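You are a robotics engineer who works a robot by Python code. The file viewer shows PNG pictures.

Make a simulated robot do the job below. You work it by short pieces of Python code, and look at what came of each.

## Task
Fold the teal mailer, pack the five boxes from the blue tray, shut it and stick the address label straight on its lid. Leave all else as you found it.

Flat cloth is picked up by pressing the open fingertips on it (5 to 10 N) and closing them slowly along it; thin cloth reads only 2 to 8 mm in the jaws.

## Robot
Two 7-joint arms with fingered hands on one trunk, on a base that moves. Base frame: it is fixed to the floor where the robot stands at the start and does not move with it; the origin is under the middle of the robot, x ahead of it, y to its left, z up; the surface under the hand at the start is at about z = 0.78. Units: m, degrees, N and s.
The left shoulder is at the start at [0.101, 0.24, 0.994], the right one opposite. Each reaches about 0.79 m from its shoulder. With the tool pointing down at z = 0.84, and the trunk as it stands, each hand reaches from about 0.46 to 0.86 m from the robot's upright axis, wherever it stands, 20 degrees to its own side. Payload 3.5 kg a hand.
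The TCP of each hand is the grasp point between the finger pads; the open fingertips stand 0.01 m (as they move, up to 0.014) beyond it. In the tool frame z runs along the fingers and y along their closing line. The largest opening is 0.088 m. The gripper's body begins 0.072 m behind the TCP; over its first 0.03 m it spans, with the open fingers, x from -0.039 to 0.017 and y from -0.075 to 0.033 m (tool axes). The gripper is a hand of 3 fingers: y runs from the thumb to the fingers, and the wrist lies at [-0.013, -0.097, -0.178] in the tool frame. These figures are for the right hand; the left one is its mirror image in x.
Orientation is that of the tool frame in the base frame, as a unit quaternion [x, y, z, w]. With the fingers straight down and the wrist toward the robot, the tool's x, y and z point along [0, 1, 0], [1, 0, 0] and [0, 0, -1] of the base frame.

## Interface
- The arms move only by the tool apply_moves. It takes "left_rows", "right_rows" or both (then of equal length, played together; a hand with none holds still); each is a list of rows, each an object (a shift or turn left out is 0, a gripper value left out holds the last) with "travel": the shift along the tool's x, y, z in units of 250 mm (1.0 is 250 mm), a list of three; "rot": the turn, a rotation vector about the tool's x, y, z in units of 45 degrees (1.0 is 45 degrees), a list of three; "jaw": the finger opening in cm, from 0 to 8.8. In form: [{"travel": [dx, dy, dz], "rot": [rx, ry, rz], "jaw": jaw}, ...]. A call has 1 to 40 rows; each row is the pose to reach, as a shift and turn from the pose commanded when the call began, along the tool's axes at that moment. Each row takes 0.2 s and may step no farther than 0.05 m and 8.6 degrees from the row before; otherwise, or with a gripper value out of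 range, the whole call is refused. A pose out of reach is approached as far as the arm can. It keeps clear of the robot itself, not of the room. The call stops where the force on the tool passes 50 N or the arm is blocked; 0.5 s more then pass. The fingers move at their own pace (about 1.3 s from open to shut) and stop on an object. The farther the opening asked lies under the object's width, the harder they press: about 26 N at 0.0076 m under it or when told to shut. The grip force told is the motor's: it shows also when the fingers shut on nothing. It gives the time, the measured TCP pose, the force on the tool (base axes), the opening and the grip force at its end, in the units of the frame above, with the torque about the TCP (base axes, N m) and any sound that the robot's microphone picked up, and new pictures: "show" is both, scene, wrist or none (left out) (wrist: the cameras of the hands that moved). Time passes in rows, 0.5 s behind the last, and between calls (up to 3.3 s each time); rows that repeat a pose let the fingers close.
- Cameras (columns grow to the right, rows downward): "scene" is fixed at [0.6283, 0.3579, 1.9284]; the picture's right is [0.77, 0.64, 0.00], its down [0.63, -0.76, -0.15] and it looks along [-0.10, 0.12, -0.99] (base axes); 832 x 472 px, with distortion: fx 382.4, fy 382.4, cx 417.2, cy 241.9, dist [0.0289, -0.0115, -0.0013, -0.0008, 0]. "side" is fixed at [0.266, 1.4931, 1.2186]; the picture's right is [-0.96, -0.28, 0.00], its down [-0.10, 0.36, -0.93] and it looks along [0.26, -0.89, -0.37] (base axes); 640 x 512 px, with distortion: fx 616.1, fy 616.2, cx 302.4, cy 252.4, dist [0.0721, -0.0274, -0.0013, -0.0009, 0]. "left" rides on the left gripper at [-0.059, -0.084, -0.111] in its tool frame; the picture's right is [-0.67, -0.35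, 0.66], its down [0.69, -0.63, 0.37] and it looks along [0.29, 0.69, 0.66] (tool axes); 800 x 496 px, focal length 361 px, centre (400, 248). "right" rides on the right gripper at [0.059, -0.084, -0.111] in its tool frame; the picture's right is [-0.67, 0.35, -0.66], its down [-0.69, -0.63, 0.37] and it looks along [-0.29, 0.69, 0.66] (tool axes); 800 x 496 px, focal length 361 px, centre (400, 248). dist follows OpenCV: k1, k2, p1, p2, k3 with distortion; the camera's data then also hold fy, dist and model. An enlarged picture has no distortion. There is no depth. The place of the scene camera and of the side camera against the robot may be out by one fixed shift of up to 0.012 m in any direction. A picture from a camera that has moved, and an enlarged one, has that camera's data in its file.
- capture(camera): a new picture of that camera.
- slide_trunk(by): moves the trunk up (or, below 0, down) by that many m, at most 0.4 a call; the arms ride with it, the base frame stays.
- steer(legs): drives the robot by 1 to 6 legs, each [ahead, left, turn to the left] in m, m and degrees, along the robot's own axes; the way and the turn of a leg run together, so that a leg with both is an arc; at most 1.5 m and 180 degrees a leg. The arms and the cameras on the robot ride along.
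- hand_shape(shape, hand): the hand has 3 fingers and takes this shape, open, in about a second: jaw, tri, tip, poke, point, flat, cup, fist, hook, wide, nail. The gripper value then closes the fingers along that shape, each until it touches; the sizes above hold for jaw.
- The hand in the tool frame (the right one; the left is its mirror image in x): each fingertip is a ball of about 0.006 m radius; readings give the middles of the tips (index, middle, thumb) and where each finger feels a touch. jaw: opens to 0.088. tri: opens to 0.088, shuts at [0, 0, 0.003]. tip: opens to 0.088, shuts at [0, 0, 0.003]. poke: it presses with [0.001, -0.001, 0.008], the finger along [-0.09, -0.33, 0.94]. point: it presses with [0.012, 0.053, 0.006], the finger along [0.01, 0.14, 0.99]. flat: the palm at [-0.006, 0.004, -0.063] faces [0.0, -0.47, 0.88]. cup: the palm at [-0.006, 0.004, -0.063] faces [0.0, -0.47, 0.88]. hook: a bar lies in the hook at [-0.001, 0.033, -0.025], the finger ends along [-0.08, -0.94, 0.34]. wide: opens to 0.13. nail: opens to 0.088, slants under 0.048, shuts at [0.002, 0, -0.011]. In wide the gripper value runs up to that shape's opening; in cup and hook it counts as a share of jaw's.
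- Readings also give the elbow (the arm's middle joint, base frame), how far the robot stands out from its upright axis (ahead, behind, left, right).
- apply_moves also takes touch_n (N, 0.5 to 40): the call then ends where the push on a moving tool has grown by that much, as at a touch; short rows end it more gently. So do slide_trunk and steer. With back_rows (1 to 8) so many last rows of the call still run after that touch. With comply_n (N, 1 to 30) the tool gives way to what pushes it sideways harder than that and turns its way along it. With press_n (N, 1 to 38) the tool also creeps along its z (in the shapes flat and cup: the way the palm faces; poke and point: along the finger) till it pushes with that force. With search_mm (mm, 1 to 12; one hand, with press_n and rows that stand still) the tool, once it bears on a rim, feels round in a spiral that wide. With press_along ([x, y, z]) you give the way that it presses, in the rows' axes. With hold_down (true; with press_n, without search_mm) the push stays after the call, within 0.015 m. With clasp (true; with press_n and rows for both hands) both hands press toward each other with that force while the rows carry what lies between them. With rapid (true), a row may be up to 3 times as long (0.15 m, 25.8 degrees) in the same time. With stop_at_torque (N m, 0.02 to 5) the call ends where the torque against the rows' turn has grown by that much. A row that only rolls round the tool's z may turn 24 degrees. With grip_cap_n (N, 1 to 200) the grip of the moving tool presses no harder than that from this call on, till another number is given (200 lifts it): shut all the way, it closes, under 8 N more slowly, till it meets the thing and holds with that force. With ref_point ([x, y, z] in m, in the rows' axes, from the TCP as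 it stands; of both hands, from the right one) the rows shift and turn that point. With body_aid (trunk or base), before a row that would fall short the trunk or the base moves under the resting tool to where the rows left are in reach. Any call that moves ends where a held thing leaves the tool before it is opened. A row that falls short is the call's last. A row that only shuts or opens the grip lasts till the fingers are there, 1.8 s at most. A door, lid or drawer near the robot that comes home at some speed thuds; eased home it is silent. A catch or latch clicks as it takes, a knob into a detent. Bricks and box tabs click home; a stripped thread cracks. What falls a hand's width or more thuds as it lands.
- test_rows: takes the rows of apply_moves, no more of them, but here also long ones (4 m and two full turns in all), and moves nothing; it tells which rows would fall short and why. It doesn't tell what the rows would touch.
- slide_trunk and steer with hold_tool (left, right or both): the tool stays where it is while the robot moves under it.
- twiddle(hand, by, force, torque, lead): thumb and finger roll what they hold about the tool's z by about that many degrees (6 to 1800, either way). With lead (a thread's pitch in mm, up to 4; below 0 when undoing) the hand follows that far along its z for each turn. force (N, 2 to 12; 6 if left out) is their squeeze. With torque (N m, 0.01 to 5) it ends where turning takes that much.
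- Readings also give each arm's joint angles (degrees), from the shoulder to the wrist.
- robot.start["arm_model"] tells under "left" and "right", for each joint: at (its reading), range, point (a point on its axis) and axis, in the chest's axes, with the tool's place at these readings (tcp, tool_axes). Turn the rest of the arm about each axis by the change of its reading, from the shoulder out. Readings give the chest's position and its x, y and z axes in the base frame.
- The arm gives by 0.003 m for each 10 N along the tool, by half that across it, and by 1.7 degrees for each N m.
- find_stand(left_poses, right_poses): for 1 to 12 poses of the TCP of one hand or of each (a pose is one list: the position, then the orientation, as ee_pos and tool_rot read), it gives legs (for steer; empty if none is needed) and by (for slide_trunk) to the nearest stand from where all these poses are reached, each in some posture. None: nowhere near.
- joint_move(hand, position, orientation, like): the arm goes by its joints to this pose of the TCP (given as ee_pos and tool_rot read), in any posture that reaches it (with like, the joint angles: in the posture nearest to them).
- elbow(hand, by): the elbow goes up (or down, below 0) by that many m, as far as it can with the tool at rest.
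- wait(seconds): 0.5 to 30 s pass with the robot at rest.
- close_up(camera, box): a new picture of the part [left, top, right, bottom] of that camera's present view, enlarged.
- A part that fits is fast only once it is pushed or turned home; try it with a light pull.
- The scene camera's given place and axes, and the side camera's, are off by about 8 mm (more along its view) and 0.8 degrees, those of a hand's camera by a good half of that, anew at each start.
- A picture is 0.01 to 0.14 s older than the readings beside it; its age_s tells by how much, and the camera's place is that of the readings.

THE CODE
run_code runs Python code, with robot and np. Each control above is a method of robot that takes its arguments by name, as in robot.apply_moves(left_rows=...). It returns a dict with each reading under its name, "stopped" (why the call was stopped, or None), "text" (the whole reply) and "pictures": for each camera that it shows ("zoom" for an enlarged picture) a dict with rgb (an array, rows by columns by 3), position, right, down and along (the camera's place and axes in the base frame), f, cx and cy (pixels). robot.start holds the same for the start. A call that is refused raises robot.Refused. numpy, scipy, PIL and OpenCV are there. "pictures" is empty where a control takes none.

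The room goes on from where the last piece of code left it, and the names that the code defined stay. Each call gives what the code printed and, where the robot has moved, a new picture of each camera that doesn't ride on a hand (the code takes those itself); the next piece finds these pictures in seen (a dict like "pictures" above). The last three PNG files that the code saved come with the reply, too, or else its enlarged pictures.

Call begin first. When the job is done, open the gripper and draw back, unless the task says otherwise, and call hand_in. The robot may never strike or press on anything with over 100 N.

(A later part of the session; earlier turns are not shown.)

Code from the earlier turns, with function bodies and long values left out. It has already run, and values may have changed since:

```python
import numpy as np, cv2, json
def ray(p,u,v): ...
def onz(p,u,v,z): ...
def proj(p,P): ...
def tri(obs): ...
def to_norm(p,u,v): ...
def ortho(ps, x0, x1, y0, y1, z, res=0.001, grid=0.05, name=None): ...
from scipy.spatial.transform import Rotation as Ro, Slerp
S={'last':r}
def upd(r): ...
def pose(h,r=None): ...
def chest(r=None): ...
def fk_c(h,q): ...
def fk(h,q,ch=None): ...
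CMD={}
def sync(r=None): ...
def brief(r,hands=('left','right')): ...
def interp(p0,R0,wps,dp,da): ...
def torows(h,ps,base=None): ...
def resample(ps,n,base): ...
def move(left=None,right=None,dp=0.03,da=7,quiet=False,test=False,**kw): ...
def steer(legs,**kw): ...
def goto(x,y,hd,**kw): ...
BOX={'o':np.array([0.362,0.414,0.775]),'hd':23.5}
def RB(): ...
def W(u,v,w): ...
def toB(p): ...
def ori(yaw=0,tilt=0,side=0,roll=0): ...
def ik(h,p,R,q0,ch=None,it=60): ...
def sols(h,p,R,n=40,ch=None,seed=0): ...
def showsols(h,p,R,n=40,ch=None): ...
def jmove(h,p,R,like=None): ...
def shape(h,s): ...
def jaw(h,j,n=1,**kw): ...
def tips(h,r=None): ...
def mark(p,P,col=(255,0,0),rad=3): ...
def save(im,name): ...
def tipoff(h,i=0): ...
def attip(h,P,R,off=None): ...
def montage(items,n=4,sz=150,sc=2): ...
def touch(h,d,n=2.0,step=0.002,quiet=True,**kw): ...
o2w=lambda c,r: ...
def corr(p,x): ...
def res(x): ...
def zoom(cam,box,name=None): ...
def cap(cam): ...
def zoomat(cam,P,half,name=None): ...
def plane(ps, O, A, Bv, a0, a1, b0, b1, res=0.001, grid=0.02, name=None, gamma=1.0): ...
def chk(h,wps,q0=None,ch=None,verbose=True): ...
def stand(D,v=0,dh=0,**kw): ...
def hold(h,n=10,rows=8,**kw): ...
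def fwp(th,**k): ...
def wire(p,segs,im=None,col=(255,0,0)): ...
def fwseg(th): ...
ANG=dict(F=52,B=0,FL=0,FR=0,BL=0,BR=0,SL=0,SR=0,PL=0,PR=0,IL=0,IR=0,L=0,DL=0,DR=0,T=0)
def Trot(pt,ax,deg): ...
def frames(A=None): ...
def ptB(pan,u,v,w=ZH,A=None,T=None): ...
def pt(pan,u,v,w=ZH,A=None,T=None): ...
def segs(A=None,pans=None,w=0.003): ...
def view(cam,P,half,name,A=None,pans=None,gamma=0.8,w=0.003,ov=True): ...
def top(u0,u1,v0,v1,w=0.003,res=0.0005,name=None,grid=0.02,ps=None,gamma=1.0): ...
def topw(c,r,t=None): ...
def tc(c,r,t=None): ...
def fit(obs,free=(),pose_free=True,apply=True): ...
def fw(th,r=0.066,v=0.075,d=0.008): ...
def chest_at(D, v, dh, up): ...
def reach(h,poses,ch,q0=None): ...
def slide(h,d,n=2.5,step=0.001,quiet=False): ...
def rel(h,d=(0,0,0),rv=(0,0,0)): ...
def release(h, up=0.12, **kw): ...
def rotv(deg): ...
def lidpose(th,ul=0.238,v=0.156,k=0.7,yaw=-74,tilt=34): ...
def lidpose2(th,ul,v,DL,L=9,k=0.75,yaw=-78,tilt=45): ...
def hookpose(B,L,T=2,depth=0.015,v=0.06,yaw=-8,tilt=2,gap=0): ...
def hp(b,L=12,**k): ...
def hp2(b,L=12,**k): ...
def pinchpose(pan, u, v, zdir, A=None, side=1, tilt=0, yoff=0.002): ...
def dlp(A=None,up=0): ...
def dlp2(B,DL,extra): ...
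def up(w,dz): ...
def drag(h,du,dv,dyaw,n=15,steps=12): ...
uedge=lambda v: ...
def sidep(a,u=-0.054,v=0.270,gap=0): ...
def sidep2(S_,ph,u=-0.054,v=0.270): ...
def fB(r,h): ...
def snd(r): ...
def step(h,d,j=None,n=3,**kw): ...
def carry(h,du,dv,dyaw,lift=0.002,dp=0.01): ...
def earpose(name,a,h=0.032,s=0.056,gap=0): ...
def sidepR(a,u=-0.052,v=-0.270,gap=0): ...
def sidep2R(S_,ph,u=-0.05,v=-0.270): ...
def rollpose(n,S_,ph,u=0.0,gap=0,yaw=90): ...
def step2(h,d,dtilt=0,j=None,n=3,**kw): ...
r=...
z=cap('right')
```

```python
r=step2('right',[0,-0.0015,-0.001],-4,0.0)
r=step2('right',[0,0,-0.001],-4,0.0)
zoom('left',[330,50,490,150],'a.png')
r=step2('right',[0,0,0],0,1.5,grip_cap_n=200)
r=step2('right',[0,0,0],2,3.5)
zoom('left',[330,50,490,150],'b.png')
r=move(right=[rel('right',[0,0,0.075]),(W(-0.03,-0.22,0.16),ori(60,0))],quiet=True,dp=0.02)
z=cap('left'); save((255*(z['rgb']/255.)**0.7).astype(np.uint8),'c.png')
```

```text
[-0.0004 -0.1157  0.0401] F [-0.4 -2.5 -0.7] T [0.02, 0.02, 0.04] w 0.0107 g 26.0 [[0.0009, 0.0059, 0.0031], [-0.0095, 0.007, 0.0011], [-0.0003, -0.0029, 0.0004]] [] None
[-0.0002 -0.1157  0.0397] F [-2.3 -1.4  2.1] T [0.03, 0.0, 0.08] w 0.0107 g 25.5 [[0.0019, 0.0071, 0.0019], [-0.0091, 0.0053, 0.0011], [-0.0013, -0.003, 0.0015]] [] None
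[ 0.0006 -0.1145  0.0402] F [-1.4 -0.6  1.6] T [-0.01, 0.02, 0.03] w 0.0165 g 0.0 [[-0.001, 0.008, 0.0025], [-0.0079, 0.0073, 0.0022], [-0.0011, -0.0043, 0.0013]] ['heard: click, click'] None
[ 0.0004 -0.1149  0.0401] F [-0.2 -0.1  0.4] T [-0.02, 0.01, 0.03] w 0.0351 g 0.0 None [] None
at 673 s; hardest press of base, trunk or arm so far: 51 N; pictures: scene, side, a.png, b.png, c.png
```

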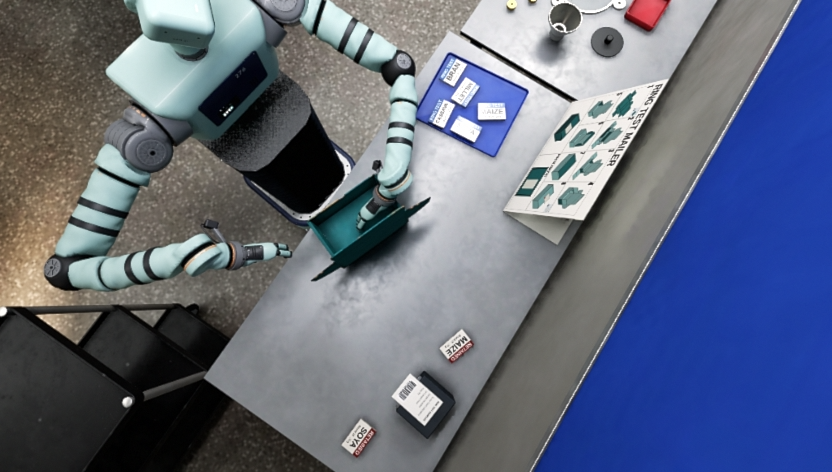

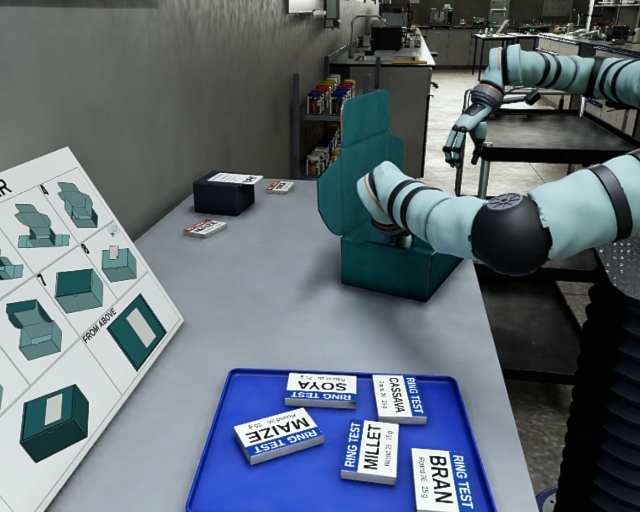

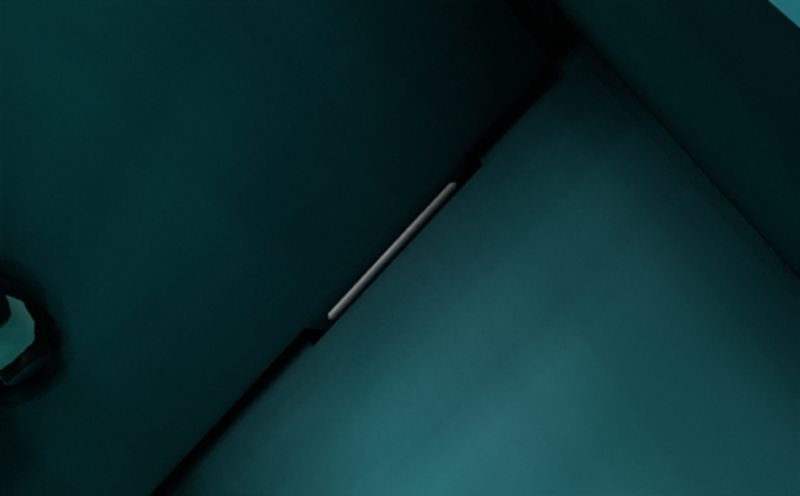

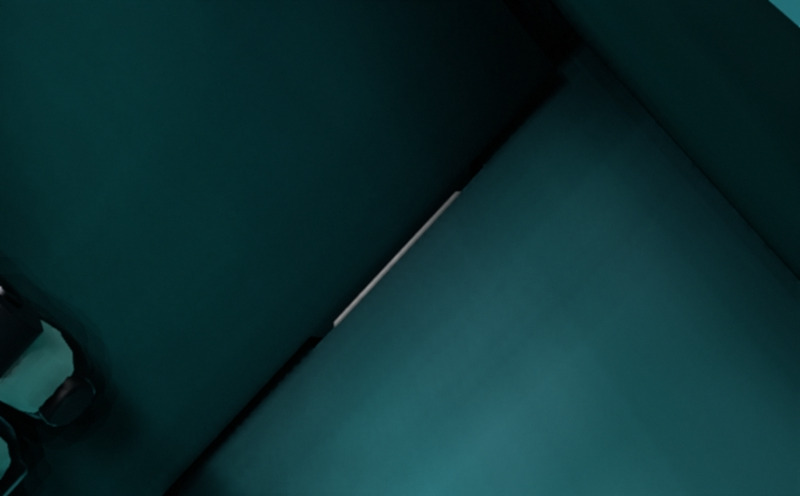

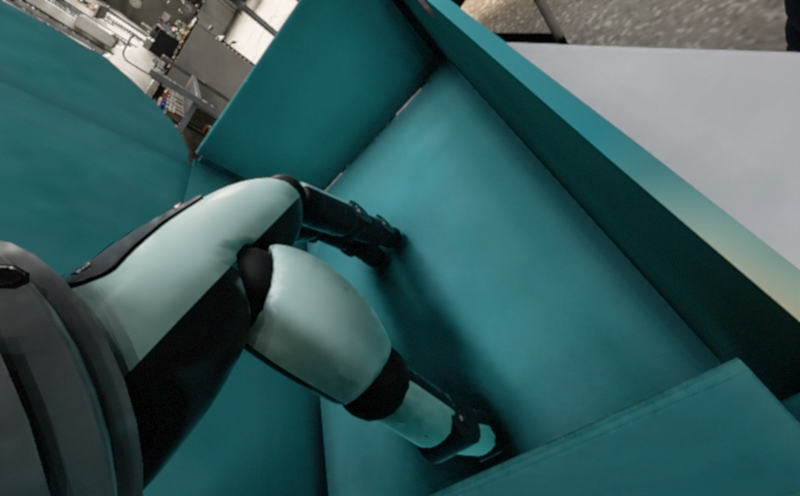

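```python
ANG.update(SR=90,PR=90,IR=90,FR=90,BR=90)
zl=cap('left'); zr_=view('left',W(-0.04,-0.11,0.004),0.022,'a.png',ov=False,gamma=0.6)
release('left',0.14)
move(left=(W(-0.05,0.25,0.17),ori(-40,0)),quiet=True)
move(right=[(W(-0.004,-0.04,0.135),ori(82,2),8.8),(W(-0.004,-0.04,0.03),ori(82,2))],dp=0.02,quiet=True)
view('right',W(-0.04,0.11,0.004),0.022,'b.png',ov=False,gamma=0.5)
view('right',W(0.0,0.11,0.03),0.08,'c.png',ov=False,gamma=0.5);
```

```text
!! off left [ 0.0003  0.0006 -0.0065] 0.3
at 685 s; hardest press of base, trunk or arm so far: 51 N; pictures: scene, side, a.png, b.png, c.png
```

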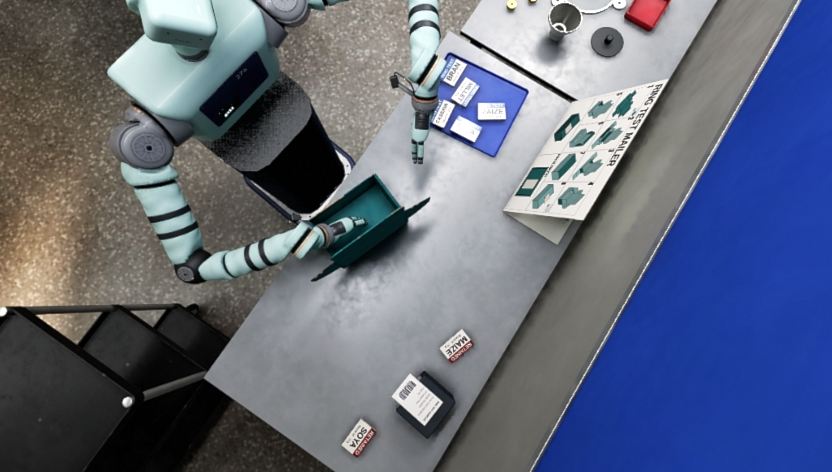

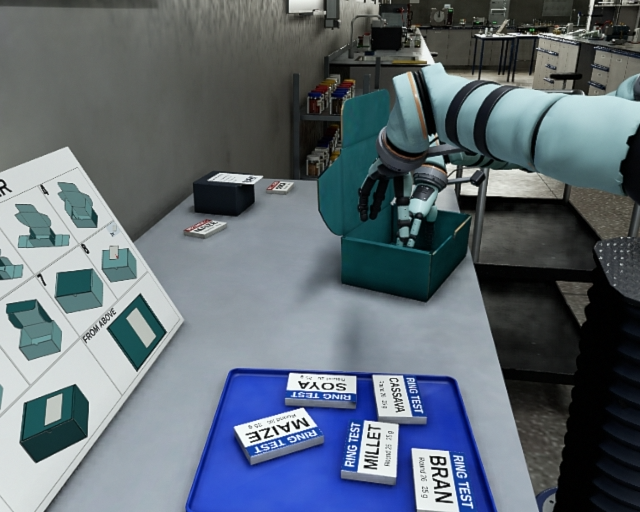

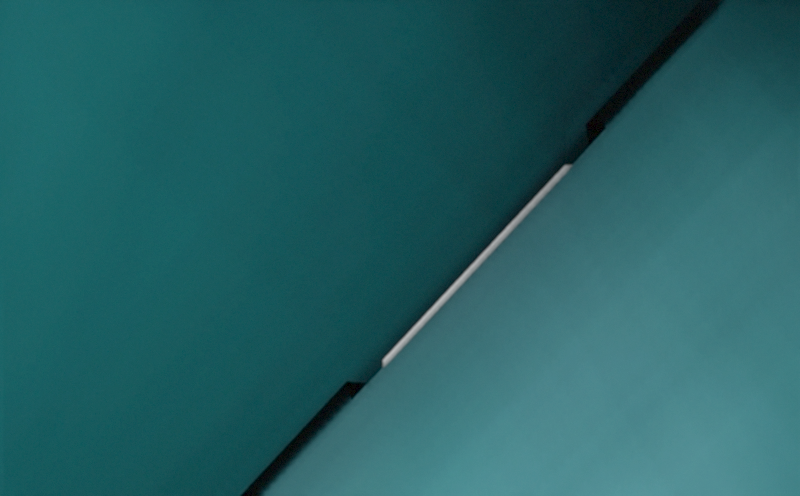

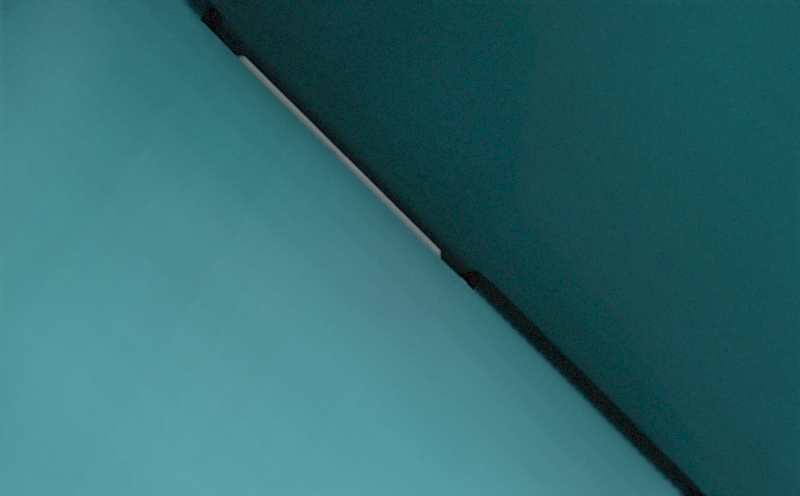

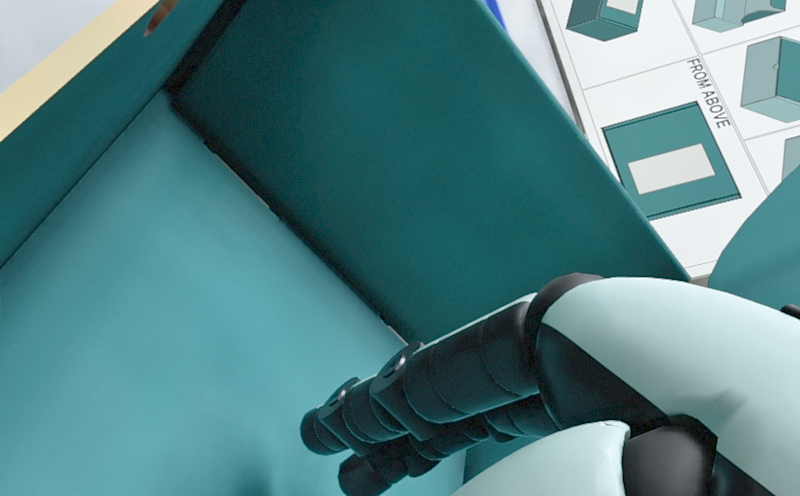

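```python
def upd(r):
    S['last']=r
    for l in r['text'].split('\n'):
        if l.startswith('heard') or 'leant' in l or 'struck' in l: print('   ## ',r.get('time_s'),l)
    return r
r=touch('right',[0,0,-0.025],3.0,0.002); r=hold('right',10,rows=5)
r=upd(robot.wait(seconds=0.5)); CMD['left']=pose('left')
wl=[(W(0,0.1165,0.15),ori(-90,0),4.0),(W(0,0.1165,0.04),ori(-90,0),4.0)]
chk('left',wl); move(left=wl,dp=0.015,quiet=True)
r=step2('left',[0,0,0],0,0.0,n=5,grip_cap_n=27)
r=step2('left',[0,0,-0.001],-5,0.0)
view('right',W(-0.04,0.11,0.004),0.022,'a.png',ov=False,gamma=0.5)
r=step2('left',[0,0,0],0,1.5,grip_cap_n=200)
r=step2('left',[0,0,0],5,4.0)
view('right',W(-0.04,0.11,0.004),0.022,'b.png',ov=False,gamma=0.5);
```

```text
right: p=[0.3512, 0.389, 0.7908] F=[-0.1, -4.9, 11.1] w=0.08 g=0.0 q=[50.3, 43.6, -41.7, 104.3, 87.7, -73.5, 5.8]
  > left_mean force: [0.22, 0.1, 0.41]
  > right_mean force: [0.32, -1.97, 8.72]
  > right_still pressing with: 10
  > right_touch: [-, [-0.0073, 0.0537, 0.0087], [0.0035, -0.0548, 0.006]]
  > right joints allow a turn about the tool's z of: [130.0, -240.0]
   left [84, 47, -57, 80, 139, -91, -29] elbow [-0.23  0.36  0.29] err 0
   left [73, 41, -58, 76, 129, -83, -39] elbow [-0.24  0.35  0.23] err 0
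left margin 25 err 0
   ##  696.0 heard: click, click
[-0.0012  0.1159  0.0384] F [0.2 0.4 0.1] T [-0.01, 0.0, 0.01] w 0.0027 g 26.1 [[-0.0061, 0.0034, 0.0026], [0.0058, 0.0036, 0.0039], [-0.001, -0.0048, 0.0032]] ['heard: click, click'] None
[-0.0017  0.1157  0.0382] F [ 1.7 -0.9 -0.1] T [-0.08, -0.03, 0.02] w 0.0027 g 26.0 [[-0.0063, 0.0039, 0.0023], [0.0076, 0.0042, 0.0038], [-0.0007, -0.0067, 0.0023]] [] None
[-0.0015  0.115   0.0385] F [ 0.1 -0.3  0.1] T [-0.01, -0.02, -0.02] w 0.0157 g 0.0 None [] None
[-0.0007  0.1151  0.0387] F [ 0.2  0.  -0.4] T [0.0, 0.01, -0.02] w 0.0392 g 0.1 None [] None
at 702 s; hardest press of base, trunk or arm so far: 51 N; pictures: scene, side, a.png, b.png
```

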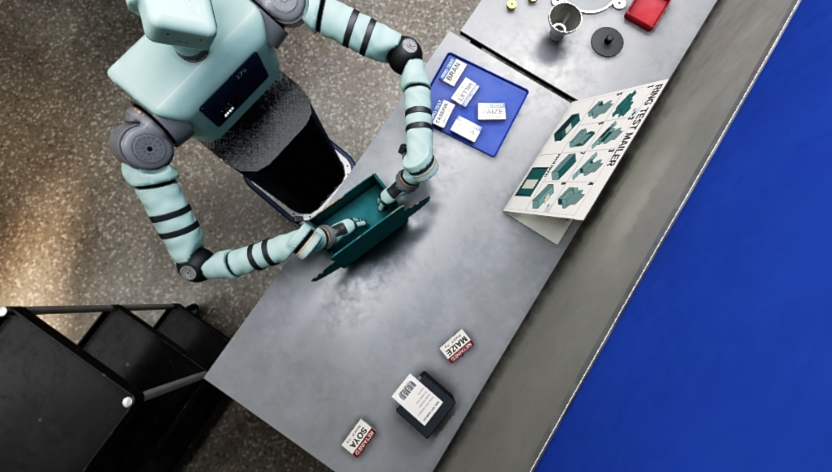

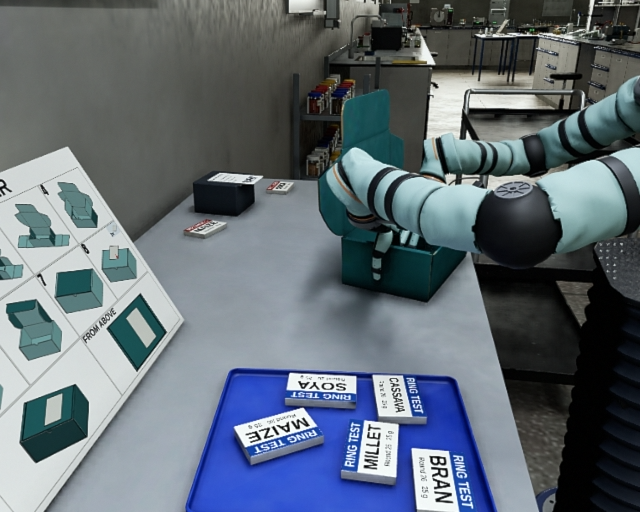

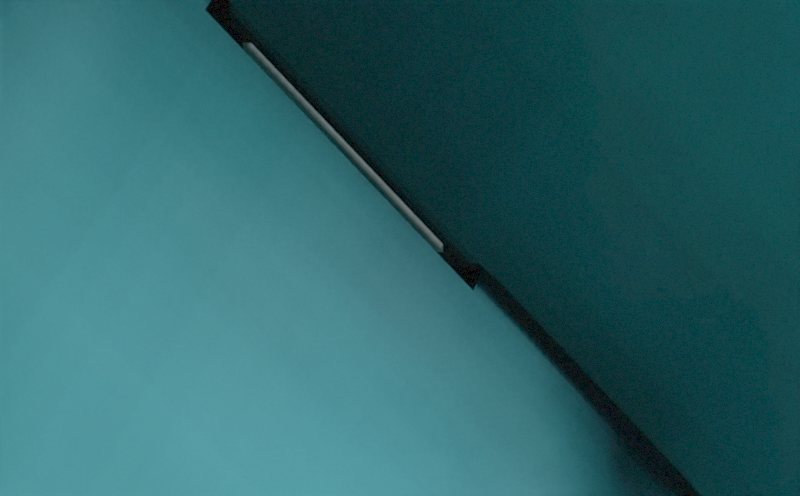

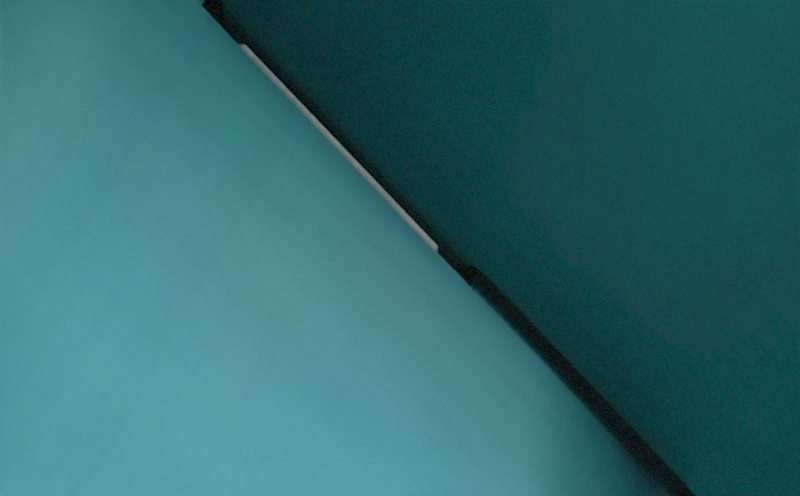

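```python
r=move(left=[rel('left',[0,0,0.075]),(W(-0.05,0.25,0.17),ori(-40,0),8.8)],quiet=True,dp=0.02)
release('right',0.13)
wr=[(W(0,-0.1165,0.13),ori(90,0),4.0),(W(0,-0.1165,0.04),ori(90,0),4.0)]
move(right=wr,dp=0.015,quiet=True)
r=step2('right',[0,0,0],0,0.0,n=5,grip_cap_n=27)
r=step2('right',[0,0,-0.001],-5,0.0)
r=step2('right',[0,0,0],0,1.5,grip_cap_n=200)
r=step2('right',[0,0,0],5,4.0)
r=move(right=[rel('right',[0,0,0.075]),(W(-0.06,-0.25,0.17),ori(40,0),8.8)],quiet=True,dp=0.02)
move(left=(W(-0.12,0.2,0.2),ori(-20,0)),quiet=True)
def wtop(x0,x1,y0,y1,z,res=0.0004,name=None,grid=0.02,gamma=1.0):
    sv=dict(BOX); BOX['o']=np.array([0,0,0.78]); BOX['hd']=0
    try: return top(x0,x1,y0,y1,z-0.78,res,name,grid,gamma=gamma)
    finally: BOX.update(sv)
wtop(0.18,0.57,0.76,1.13,0.797,name='a.png'); TT=S['top']
zs=view('side',np.array([0.37,0.95,0.79]),0.13,'b.png',ov=False)
top(-0.16,0.16,-0.2,0.2,w=0.003,res=0.0005,name='c.png');
```

```text
[ 0.0006 -0.1175  0.0389] F [-0.   0.1  0.2] T [0.02, 0.0, -0.01] w 0.006 g 26.0 [[0.0055, 0.0041, 0.003], [-0.009, 0.0041, 0.002], [0.0003, -0.0047, 0.001]] [] None
[ 0.0007 -0.1175  0.0387] F [0.2 0.1 0.1] T [0.08, -0.02, -0.05] w 0.0054 g 25.8 [[0.0047, 0.0045, 0.0022], [-0.0088, 0.004, 0.0023], [-0.0002, -0.0057, 0.0012]] [] None
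[ 0.0006 -0.1174  0.0387] F [-0.1 -0.  -0.3] T [0.01, 0.0, -0.03] w 0.016 g 0.0 None [] None
[ 0.0013 -0.1173  0.0391] F [ 0.3  0.2 -0. ] T [-0.01, -0.01, -0.02] w 0.0392 g 0.0 None [] None
at 725 s; hardest press of base, trunk or arm so far: 51 N; pictures: scene, side, a.png, b.png, c.png
```

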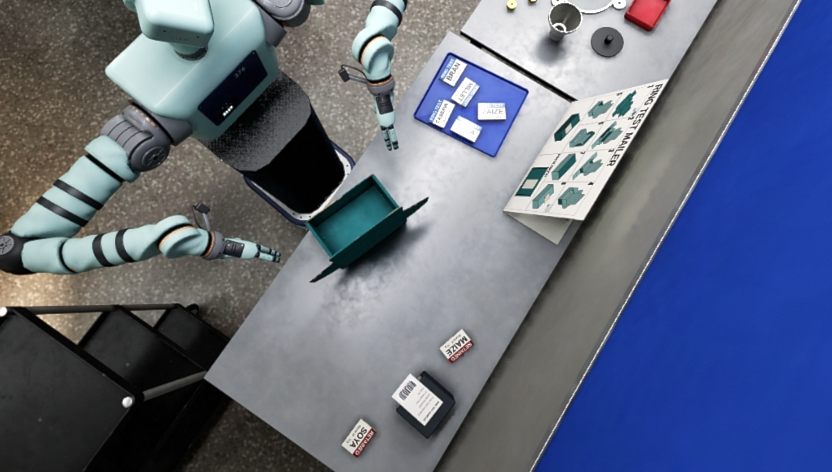

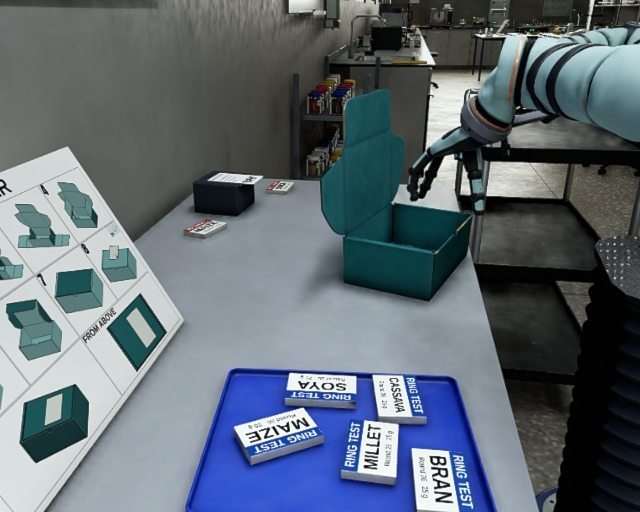

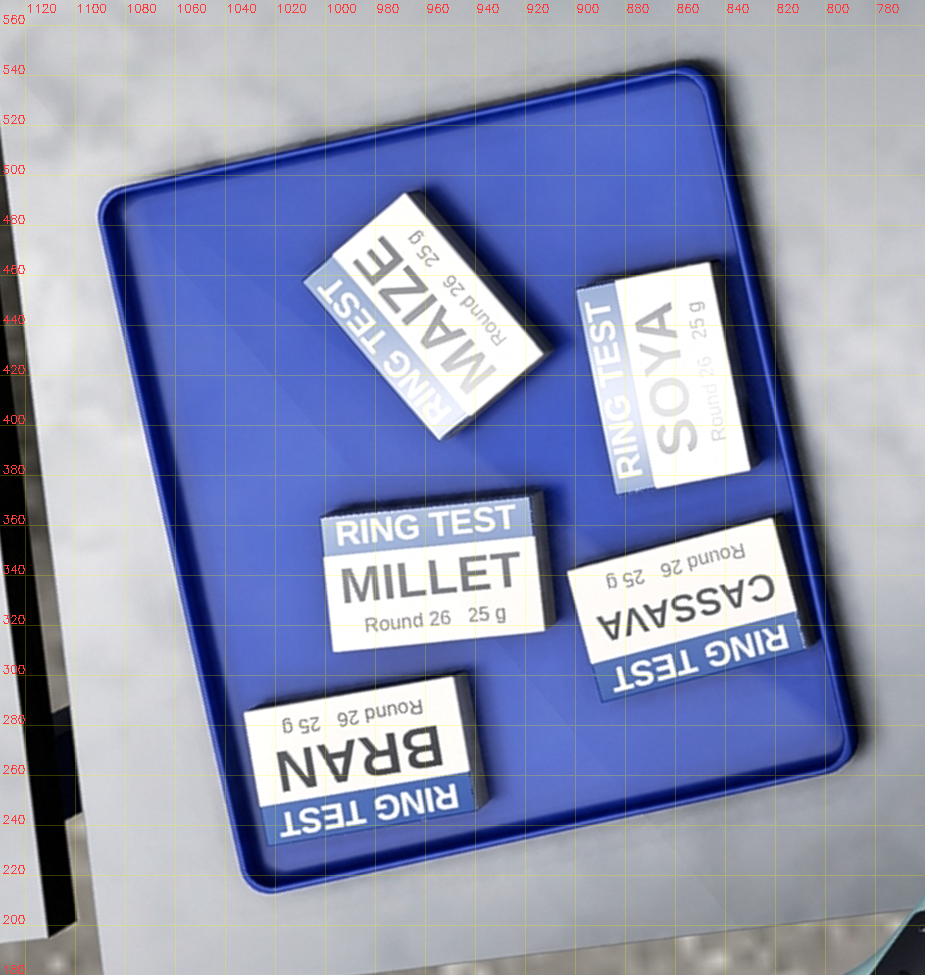

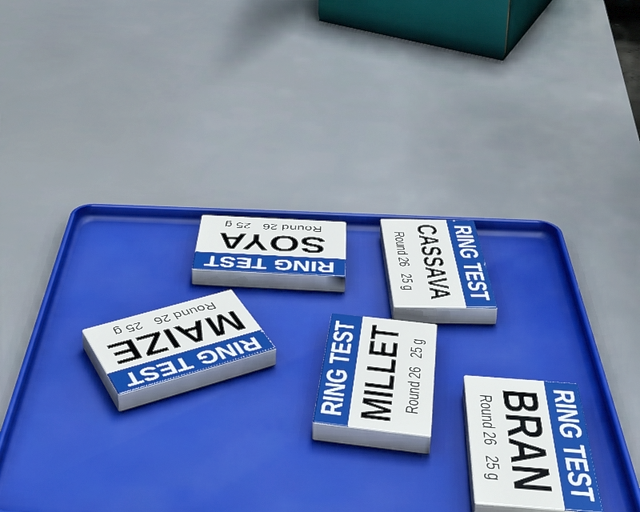

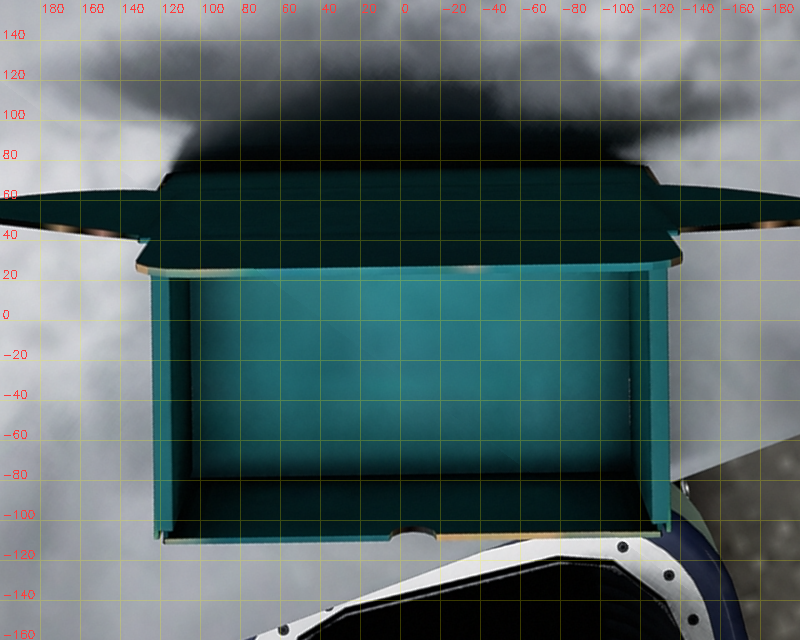

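```python
fit([(tc(164,544),'F',(-159.5,116,0)),(tc(661,537),'F',(-159.5,-116,0)),(tc(155,539),'SL',(-78,202.5,0)),(tc(670,531),'SR',(-78,-202.5,0)),(tc(192,476),'base',(-75.5,110.5))],free=['F'])
for a,b in (((321,517),(313,422)),((530,498),(331,314)),((544,630),(437,324)),((333,651),(431,437)),((441,439),(276,349)),((305,280),(118,394)),((545,352),(232,290))):
    print(tri([tc(*a,TT),(zs,*b)]).round(4))
print('millet bottom',[onz(zs,313,440,z).round(4) for z in (0.782,0.784,0.786)])
# rim: outer corner near the mailer side
for a,b in (((708,72),(72,209)),((848,762),(562,226))):
    print('rim',tri([tc(*a,TT),(zs,*b)]).round(4))
zoom('side',[380,360,500,456],'a.png')
zoom('side',[400,430,505,512],'b.png')
```

```text
shift [-3.  -4.7  0.8] hd -12.73 {'F': np.float64(88.0)} res [ 0.4 -0.2 -0.5  0.3  1.2 -0.  -0.7  0.7 -0.3 -0.8]
[0.3627 1.0029 0.7949]
[0.3709 0.9194 0.7947]
[0.3171 0.9134 0.7951]
[0.3086 0.998  0.795 ]
[0.3932 0.955  0.7942]
[0.4575 1.0094 0.7947]
[0.4281 0.9132 0.7943]
millet bottom [array([0.363 , 1.0002, 0.782 ]), array([0.3625, 1.0024, 0.784 ]), array([0.3621, 1.0047, 0.786 ])]
rim [0.5429 0.8517 0.7881]
rim [0.2608 0.7936 0.7898]
at 727 s; hardest press of base, trunk or arm so far: 51 N; pictures: a.png, b.png
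```

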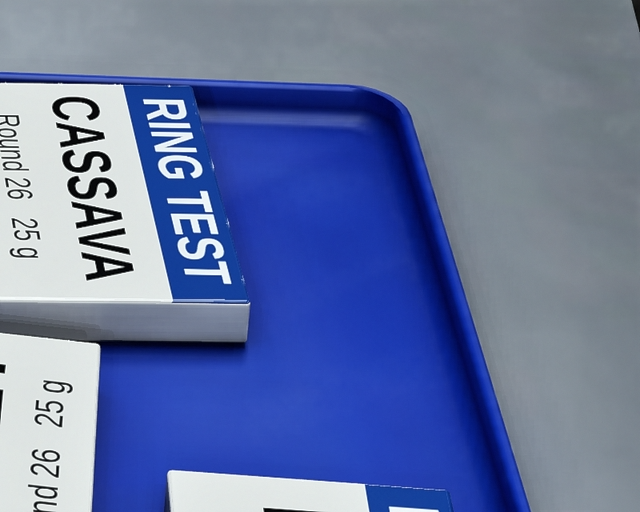

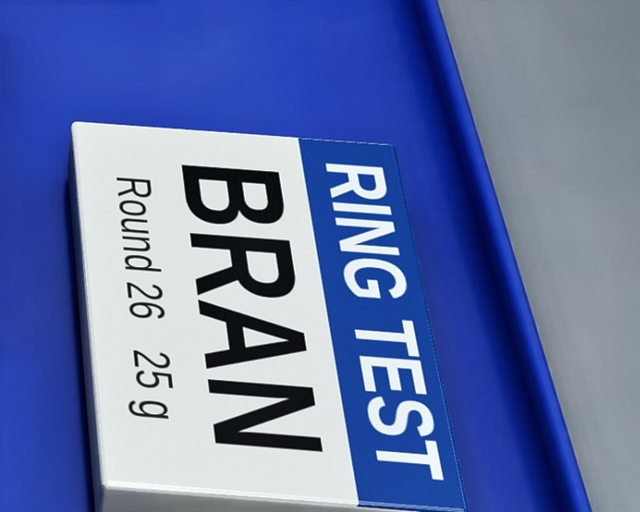

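```python
def boxpose(cs):
    P=np.array([onz(*tc(*c,TT),0.7948) for c in cs]); c=P.mean(0)
    L=(P[1]-P[0]+P[2]-P[3])/2; Wd=(P[3]-P[0]+P[2]-P[1])/2
    a=np.degrees(np.arctan2(L[1],L[0])); return c,a,np.linalg.norm(L),np.linalg.norm(Wd)
BX={'MAIZE':boxpose([(407,193),(545,352),(441,439),(305,280)]),'SOYA':boxpose([(577,288),(618,495),(751,469),(710,262)]),'MILLET':boxpose([(321,517),(530,498),(544,630),(333,651)]),'CASSAVA':boxpose([(568,571),(773,518),(807,648),(602,702)]),'BRAN':boxpose([(245,712),(454,676),(477,809),(268,846)])}
for k,v in BX.items(): print(k,v[0].round(4),np.round(v[1:],4))
r=upd(robot.wait(seconds=0.5)); sync()
wp=[(W(-0.08,0.0,0.135),ori(0,0),4.5),(W(-0.08,0.0,0.05),ori(0,0),4.5)]
move(left=wp,dp=0.02,quiet=True)
r=jaw('left',0,2,grip_cap_n=25)
d=RB().inv().apply(np.array([0.41,0.555,0.78])-BOX['o'])
r=carry('left',d[0],d[1],12,lift=0.001)
r=jaw('left',4.5,3,grip_cap_n=200)
move(left=[rel('left',[0,0,0.085]),(W(-0.1,0.2,0.17),ori(-10,0),8.8)],quiet=True)
top(-0.16,0.16,-0.2,0.2,w=0.003,res=0.0005,name='c.png');
```

```text
MAIZE [0.4432 0.9615 0.7948] [-1.392479e+02  8.410000e-02  5.400000e-02]
SOYA [0.4182 0.8655 0.7948] [-1.687988e+02  8.460000e-02  5.430000e-02]
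MILLET [0.3398 0.9585 0.7948] [-8.45572e+01  8.46000e-02  5.36000e-02]
CASSAVA [0.3255 0.8561 0.7948] [-7.53724e+01  8.49000e-02  5.40000e-02]
BRAN [0.265  0.9869 0.7948] [-8.00918e+01  8.50000e-02  5.43000e-02]
left: p=[0.3296, 0.5577, 0.8307] F=[0.1, -0.1, -0.6] w=0.0001 g=25.1 q=[84.4, 52.1, -83.4, 124.2, 69.0, -96.9, 126.8]
  > left_touch: [[-0.0048, -0.0023, 0.0031], [0.0101, -0.0006, 0.0037], [-0.0001, -0.0039, 0.0019]]
  > left joints allow a turn about the tool's z of: [60.0, -30.0]
at 744 s; hardest press of base, trunk or arm so far: 51 N; pictures: scene, side, c.png
```

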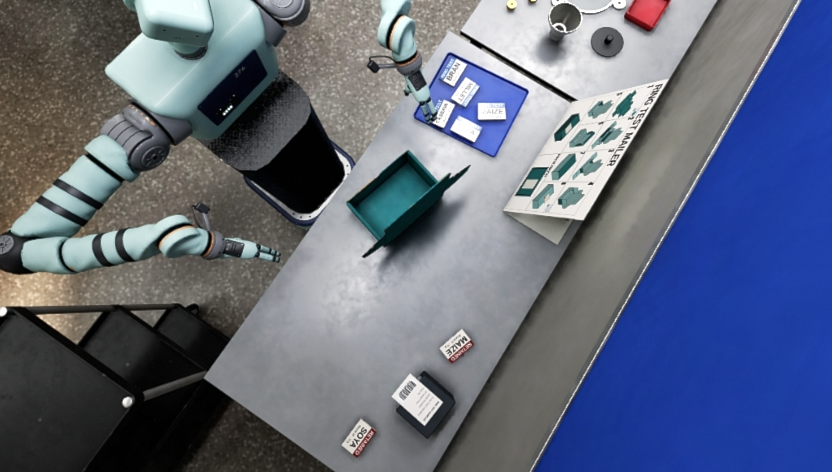

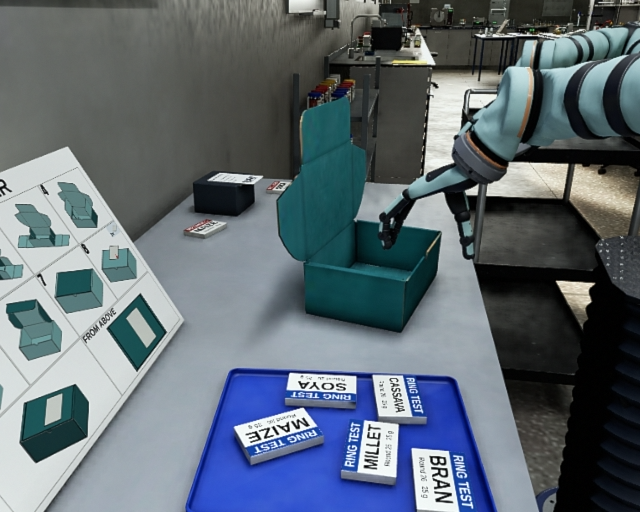

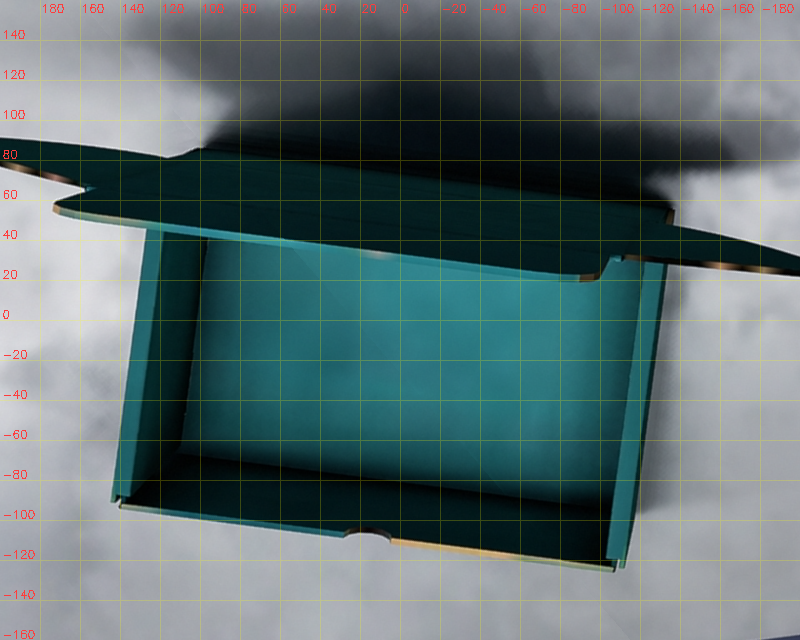

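```python
import inspect
fit([(tc(120,508),'F',(-159.5,116,0)),(tc(615,572),'F',(-159.5,-116,0)),(tc(111,502),'SL',(-78,202.5,0)),(tc(625,569),'SR',(-78,-202.5,0)),(tc(183,453),'base',(-75.5,110.5))],free=['F'])
print(BOX)
view('scene',W(0.02,0,0.1),0.26,'a.png')
view('side',W(0.02,0,0.15),0.26,'b.png')
p=cap('scene'); save(p['rgb'],'c.png')
```

```text
shift [-6.6 -9.6 -7.5] hd -8.2 {'F': np.float64(88.4)} res [-0.1  0.3 -0.4  0.1  0.3  0.3 -0.2  0.4  0.4 -1.2]
{'o': array([0.40336048, 0.54542945, 0.78      ]), 'hd': np.float64(-8.20458134943754)}
at 747 s; hardest press of base, trunk or arm so far: 51 N; pictures: a.png, b.png, c.png
```

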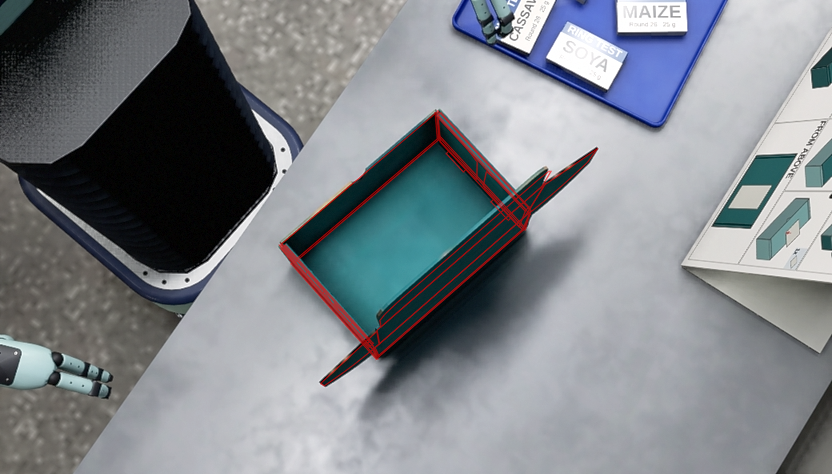

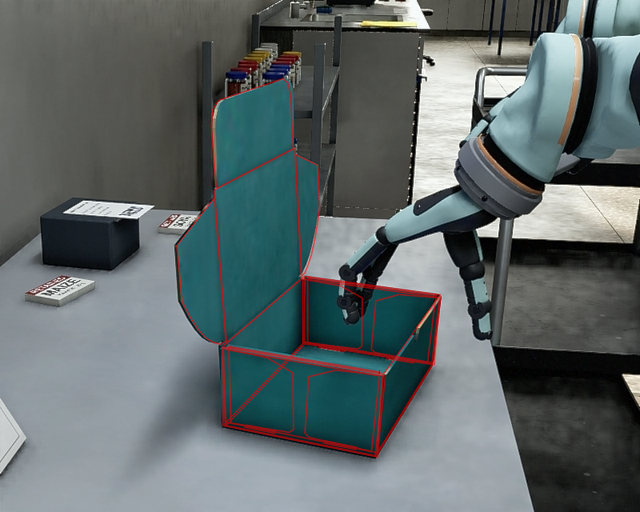

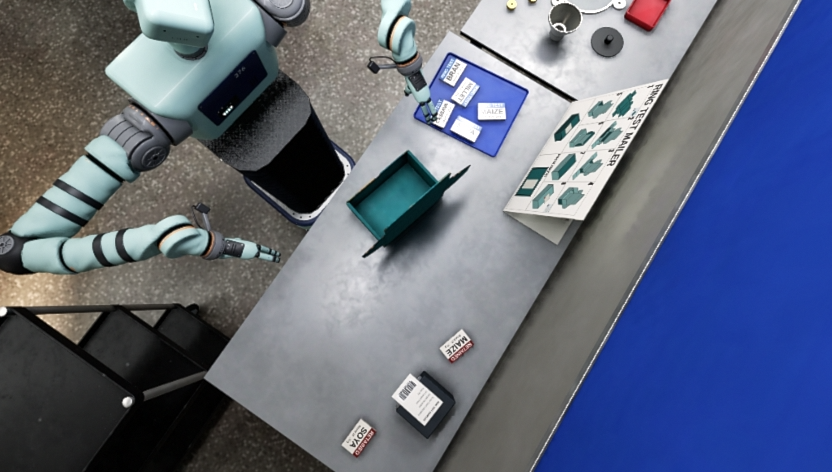

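```python
z=zoom('scene',[490,70,680,245],'a.png')
wtop(0.20,0.54,0.76,1.08,0.7948,0.0004,'b.png')
print(BX); brief(S['last'],('left','right')); print(S['last']['text'])
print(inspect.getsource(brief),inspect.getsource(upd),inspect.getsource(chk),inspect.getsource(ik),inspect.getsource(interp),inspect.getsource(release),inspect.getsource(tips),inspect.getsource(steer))
```

```text
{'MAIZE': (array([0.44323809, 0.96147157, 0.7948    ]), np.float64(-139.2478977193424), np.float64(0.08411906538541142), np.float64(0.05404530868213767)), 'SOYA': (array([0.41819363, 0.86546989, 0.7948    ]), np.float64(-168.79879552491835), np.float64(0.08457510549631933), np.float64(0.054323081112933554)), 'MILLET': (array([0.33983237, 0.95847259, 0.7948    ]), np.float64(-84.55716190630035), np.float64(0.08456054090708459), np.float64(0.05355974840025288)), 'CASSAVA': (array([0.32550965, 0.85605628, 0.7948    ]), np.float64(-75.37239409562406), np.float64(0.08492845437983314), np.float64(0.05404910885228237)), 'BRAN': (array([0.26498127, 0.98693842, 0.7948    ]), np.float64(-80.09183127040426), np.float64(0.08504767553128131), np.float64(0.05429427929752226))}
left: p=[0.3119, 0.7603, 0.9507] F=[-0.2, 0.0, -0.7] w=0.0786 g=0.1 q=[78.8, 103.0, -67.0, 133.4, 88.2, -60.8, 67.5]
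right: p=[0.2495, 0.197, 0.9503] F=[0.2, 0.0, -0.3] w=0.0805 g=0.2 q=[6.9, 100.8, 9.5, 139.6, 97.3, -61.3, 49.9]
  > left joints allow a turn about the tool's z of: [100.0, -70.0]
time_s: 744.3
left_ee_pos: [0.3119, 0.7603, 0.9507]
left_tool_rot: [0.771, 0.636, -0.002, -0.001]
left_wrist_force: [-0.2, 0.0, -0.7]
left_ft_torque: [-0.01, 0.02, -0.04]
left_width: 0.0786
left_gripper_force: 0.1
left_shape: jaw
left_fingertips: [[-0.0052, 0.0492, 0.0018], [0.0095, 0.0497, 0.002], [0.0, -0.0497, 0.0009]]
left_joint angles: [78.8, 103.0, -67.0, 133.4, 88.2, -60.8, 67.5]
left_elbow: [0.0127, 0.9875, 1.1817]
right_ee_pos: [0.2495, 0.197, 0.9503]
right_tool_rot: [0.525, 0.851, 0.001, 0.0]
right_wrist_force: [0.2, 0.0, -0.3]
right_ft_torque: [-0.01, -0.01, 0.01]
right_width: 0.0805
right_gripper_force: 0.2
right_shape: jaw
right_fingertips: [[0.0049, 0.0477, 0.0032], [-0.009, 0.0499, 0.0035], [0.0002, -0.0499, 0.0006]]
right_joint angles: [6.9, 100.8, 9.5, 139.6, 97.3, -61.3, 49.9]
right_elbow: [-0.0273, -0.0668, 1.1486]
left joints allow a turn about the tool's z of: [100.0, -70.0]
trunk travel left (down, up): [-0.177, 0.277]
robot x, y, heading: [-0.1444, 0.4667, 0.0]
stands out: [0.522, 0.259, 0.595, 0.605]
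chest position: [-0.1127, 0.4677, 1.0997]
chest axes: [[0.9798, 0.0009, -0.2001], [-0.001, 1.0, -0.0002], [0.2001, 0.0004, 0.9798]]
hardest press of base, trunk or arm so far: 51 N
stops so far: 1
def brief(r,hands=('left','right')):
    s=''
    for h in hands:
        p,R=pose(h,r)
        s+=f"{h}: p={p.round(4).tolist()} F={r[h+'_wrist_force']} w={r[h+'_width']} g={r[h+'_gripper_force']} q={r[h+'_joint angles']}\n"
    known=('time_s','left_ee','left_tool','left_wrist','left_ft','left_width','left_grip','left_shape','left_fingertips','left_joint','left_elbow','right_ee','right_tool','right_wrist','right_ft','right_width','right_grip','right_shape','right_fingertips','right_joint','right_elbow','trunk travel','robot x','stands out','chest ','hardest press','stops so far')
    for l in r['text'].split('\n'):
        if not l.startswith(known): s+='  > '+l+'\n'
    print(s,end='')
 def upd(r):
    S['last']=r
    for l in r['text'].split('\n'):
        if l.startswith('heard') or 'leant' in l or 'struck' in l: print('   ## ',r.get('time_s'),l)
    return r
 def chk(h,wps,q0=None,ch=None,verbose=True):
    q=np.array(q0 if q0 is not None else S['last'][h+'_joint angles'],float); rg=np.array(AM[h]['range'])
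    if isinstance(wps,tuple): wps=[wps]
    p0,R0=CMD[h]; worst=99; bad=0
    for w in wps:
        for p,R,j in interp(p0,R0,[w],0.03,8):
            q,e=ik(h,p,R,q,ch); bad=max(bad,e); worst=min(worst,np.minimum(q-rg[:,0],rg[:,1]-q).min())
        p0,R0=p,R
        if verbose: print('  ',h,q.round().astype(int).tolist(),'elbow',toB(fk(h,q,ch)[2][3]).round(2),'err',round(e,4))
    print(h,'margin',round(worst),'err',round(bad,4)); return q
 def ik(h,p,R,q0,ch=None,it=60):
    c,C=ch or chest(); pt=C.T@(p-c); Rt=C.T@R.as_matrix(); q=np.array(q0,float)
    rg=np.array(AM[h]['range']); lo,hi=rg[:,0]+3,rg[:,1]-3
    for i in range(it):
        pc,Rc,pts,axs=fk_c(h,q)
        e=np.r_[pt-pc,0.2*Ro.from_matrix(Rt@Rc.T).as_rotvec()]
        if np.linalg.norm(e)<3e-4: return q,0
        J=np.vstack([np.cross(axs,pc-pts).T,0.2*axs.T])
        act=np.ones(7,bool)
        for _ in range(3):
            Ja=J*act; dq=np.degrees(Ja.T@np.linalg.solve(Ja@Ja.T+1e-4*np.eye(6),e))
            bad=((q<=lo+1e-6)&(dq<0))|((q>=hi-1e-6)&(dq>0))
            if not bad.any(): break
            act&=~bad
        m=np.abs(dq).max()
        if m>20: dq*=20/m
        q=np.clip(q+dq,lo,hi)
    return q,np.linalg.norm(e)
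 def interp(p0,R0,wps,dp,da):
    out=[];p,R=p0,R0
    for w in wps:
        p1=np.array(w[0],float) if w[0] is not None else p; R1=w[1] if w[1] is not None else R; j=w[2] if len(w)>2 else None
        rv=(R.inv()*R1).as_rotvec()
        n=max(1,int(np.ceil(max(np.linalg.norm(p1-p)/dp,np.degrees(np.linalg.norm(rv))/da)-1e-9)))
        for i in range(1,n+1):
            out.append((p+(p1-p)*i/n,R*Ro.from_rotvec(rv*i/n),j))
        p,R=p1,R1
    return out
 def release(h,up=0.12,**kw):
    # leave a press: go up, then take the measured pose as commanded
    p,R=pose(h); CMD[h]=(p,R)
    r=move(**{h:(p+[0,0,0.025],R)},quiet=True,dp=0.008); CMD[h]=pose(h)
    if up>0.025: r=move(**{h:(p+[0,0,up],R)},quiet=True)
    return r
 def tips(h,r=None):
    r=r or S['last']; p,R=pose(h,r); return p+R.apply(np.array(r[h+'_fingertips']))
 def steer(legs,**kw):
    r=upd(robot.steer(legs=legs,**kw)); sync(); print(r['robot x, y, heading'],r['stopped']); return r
at 750 s; hardest press of base, trunk or arm so far: 51 N; pictures: a.png, b.png
```

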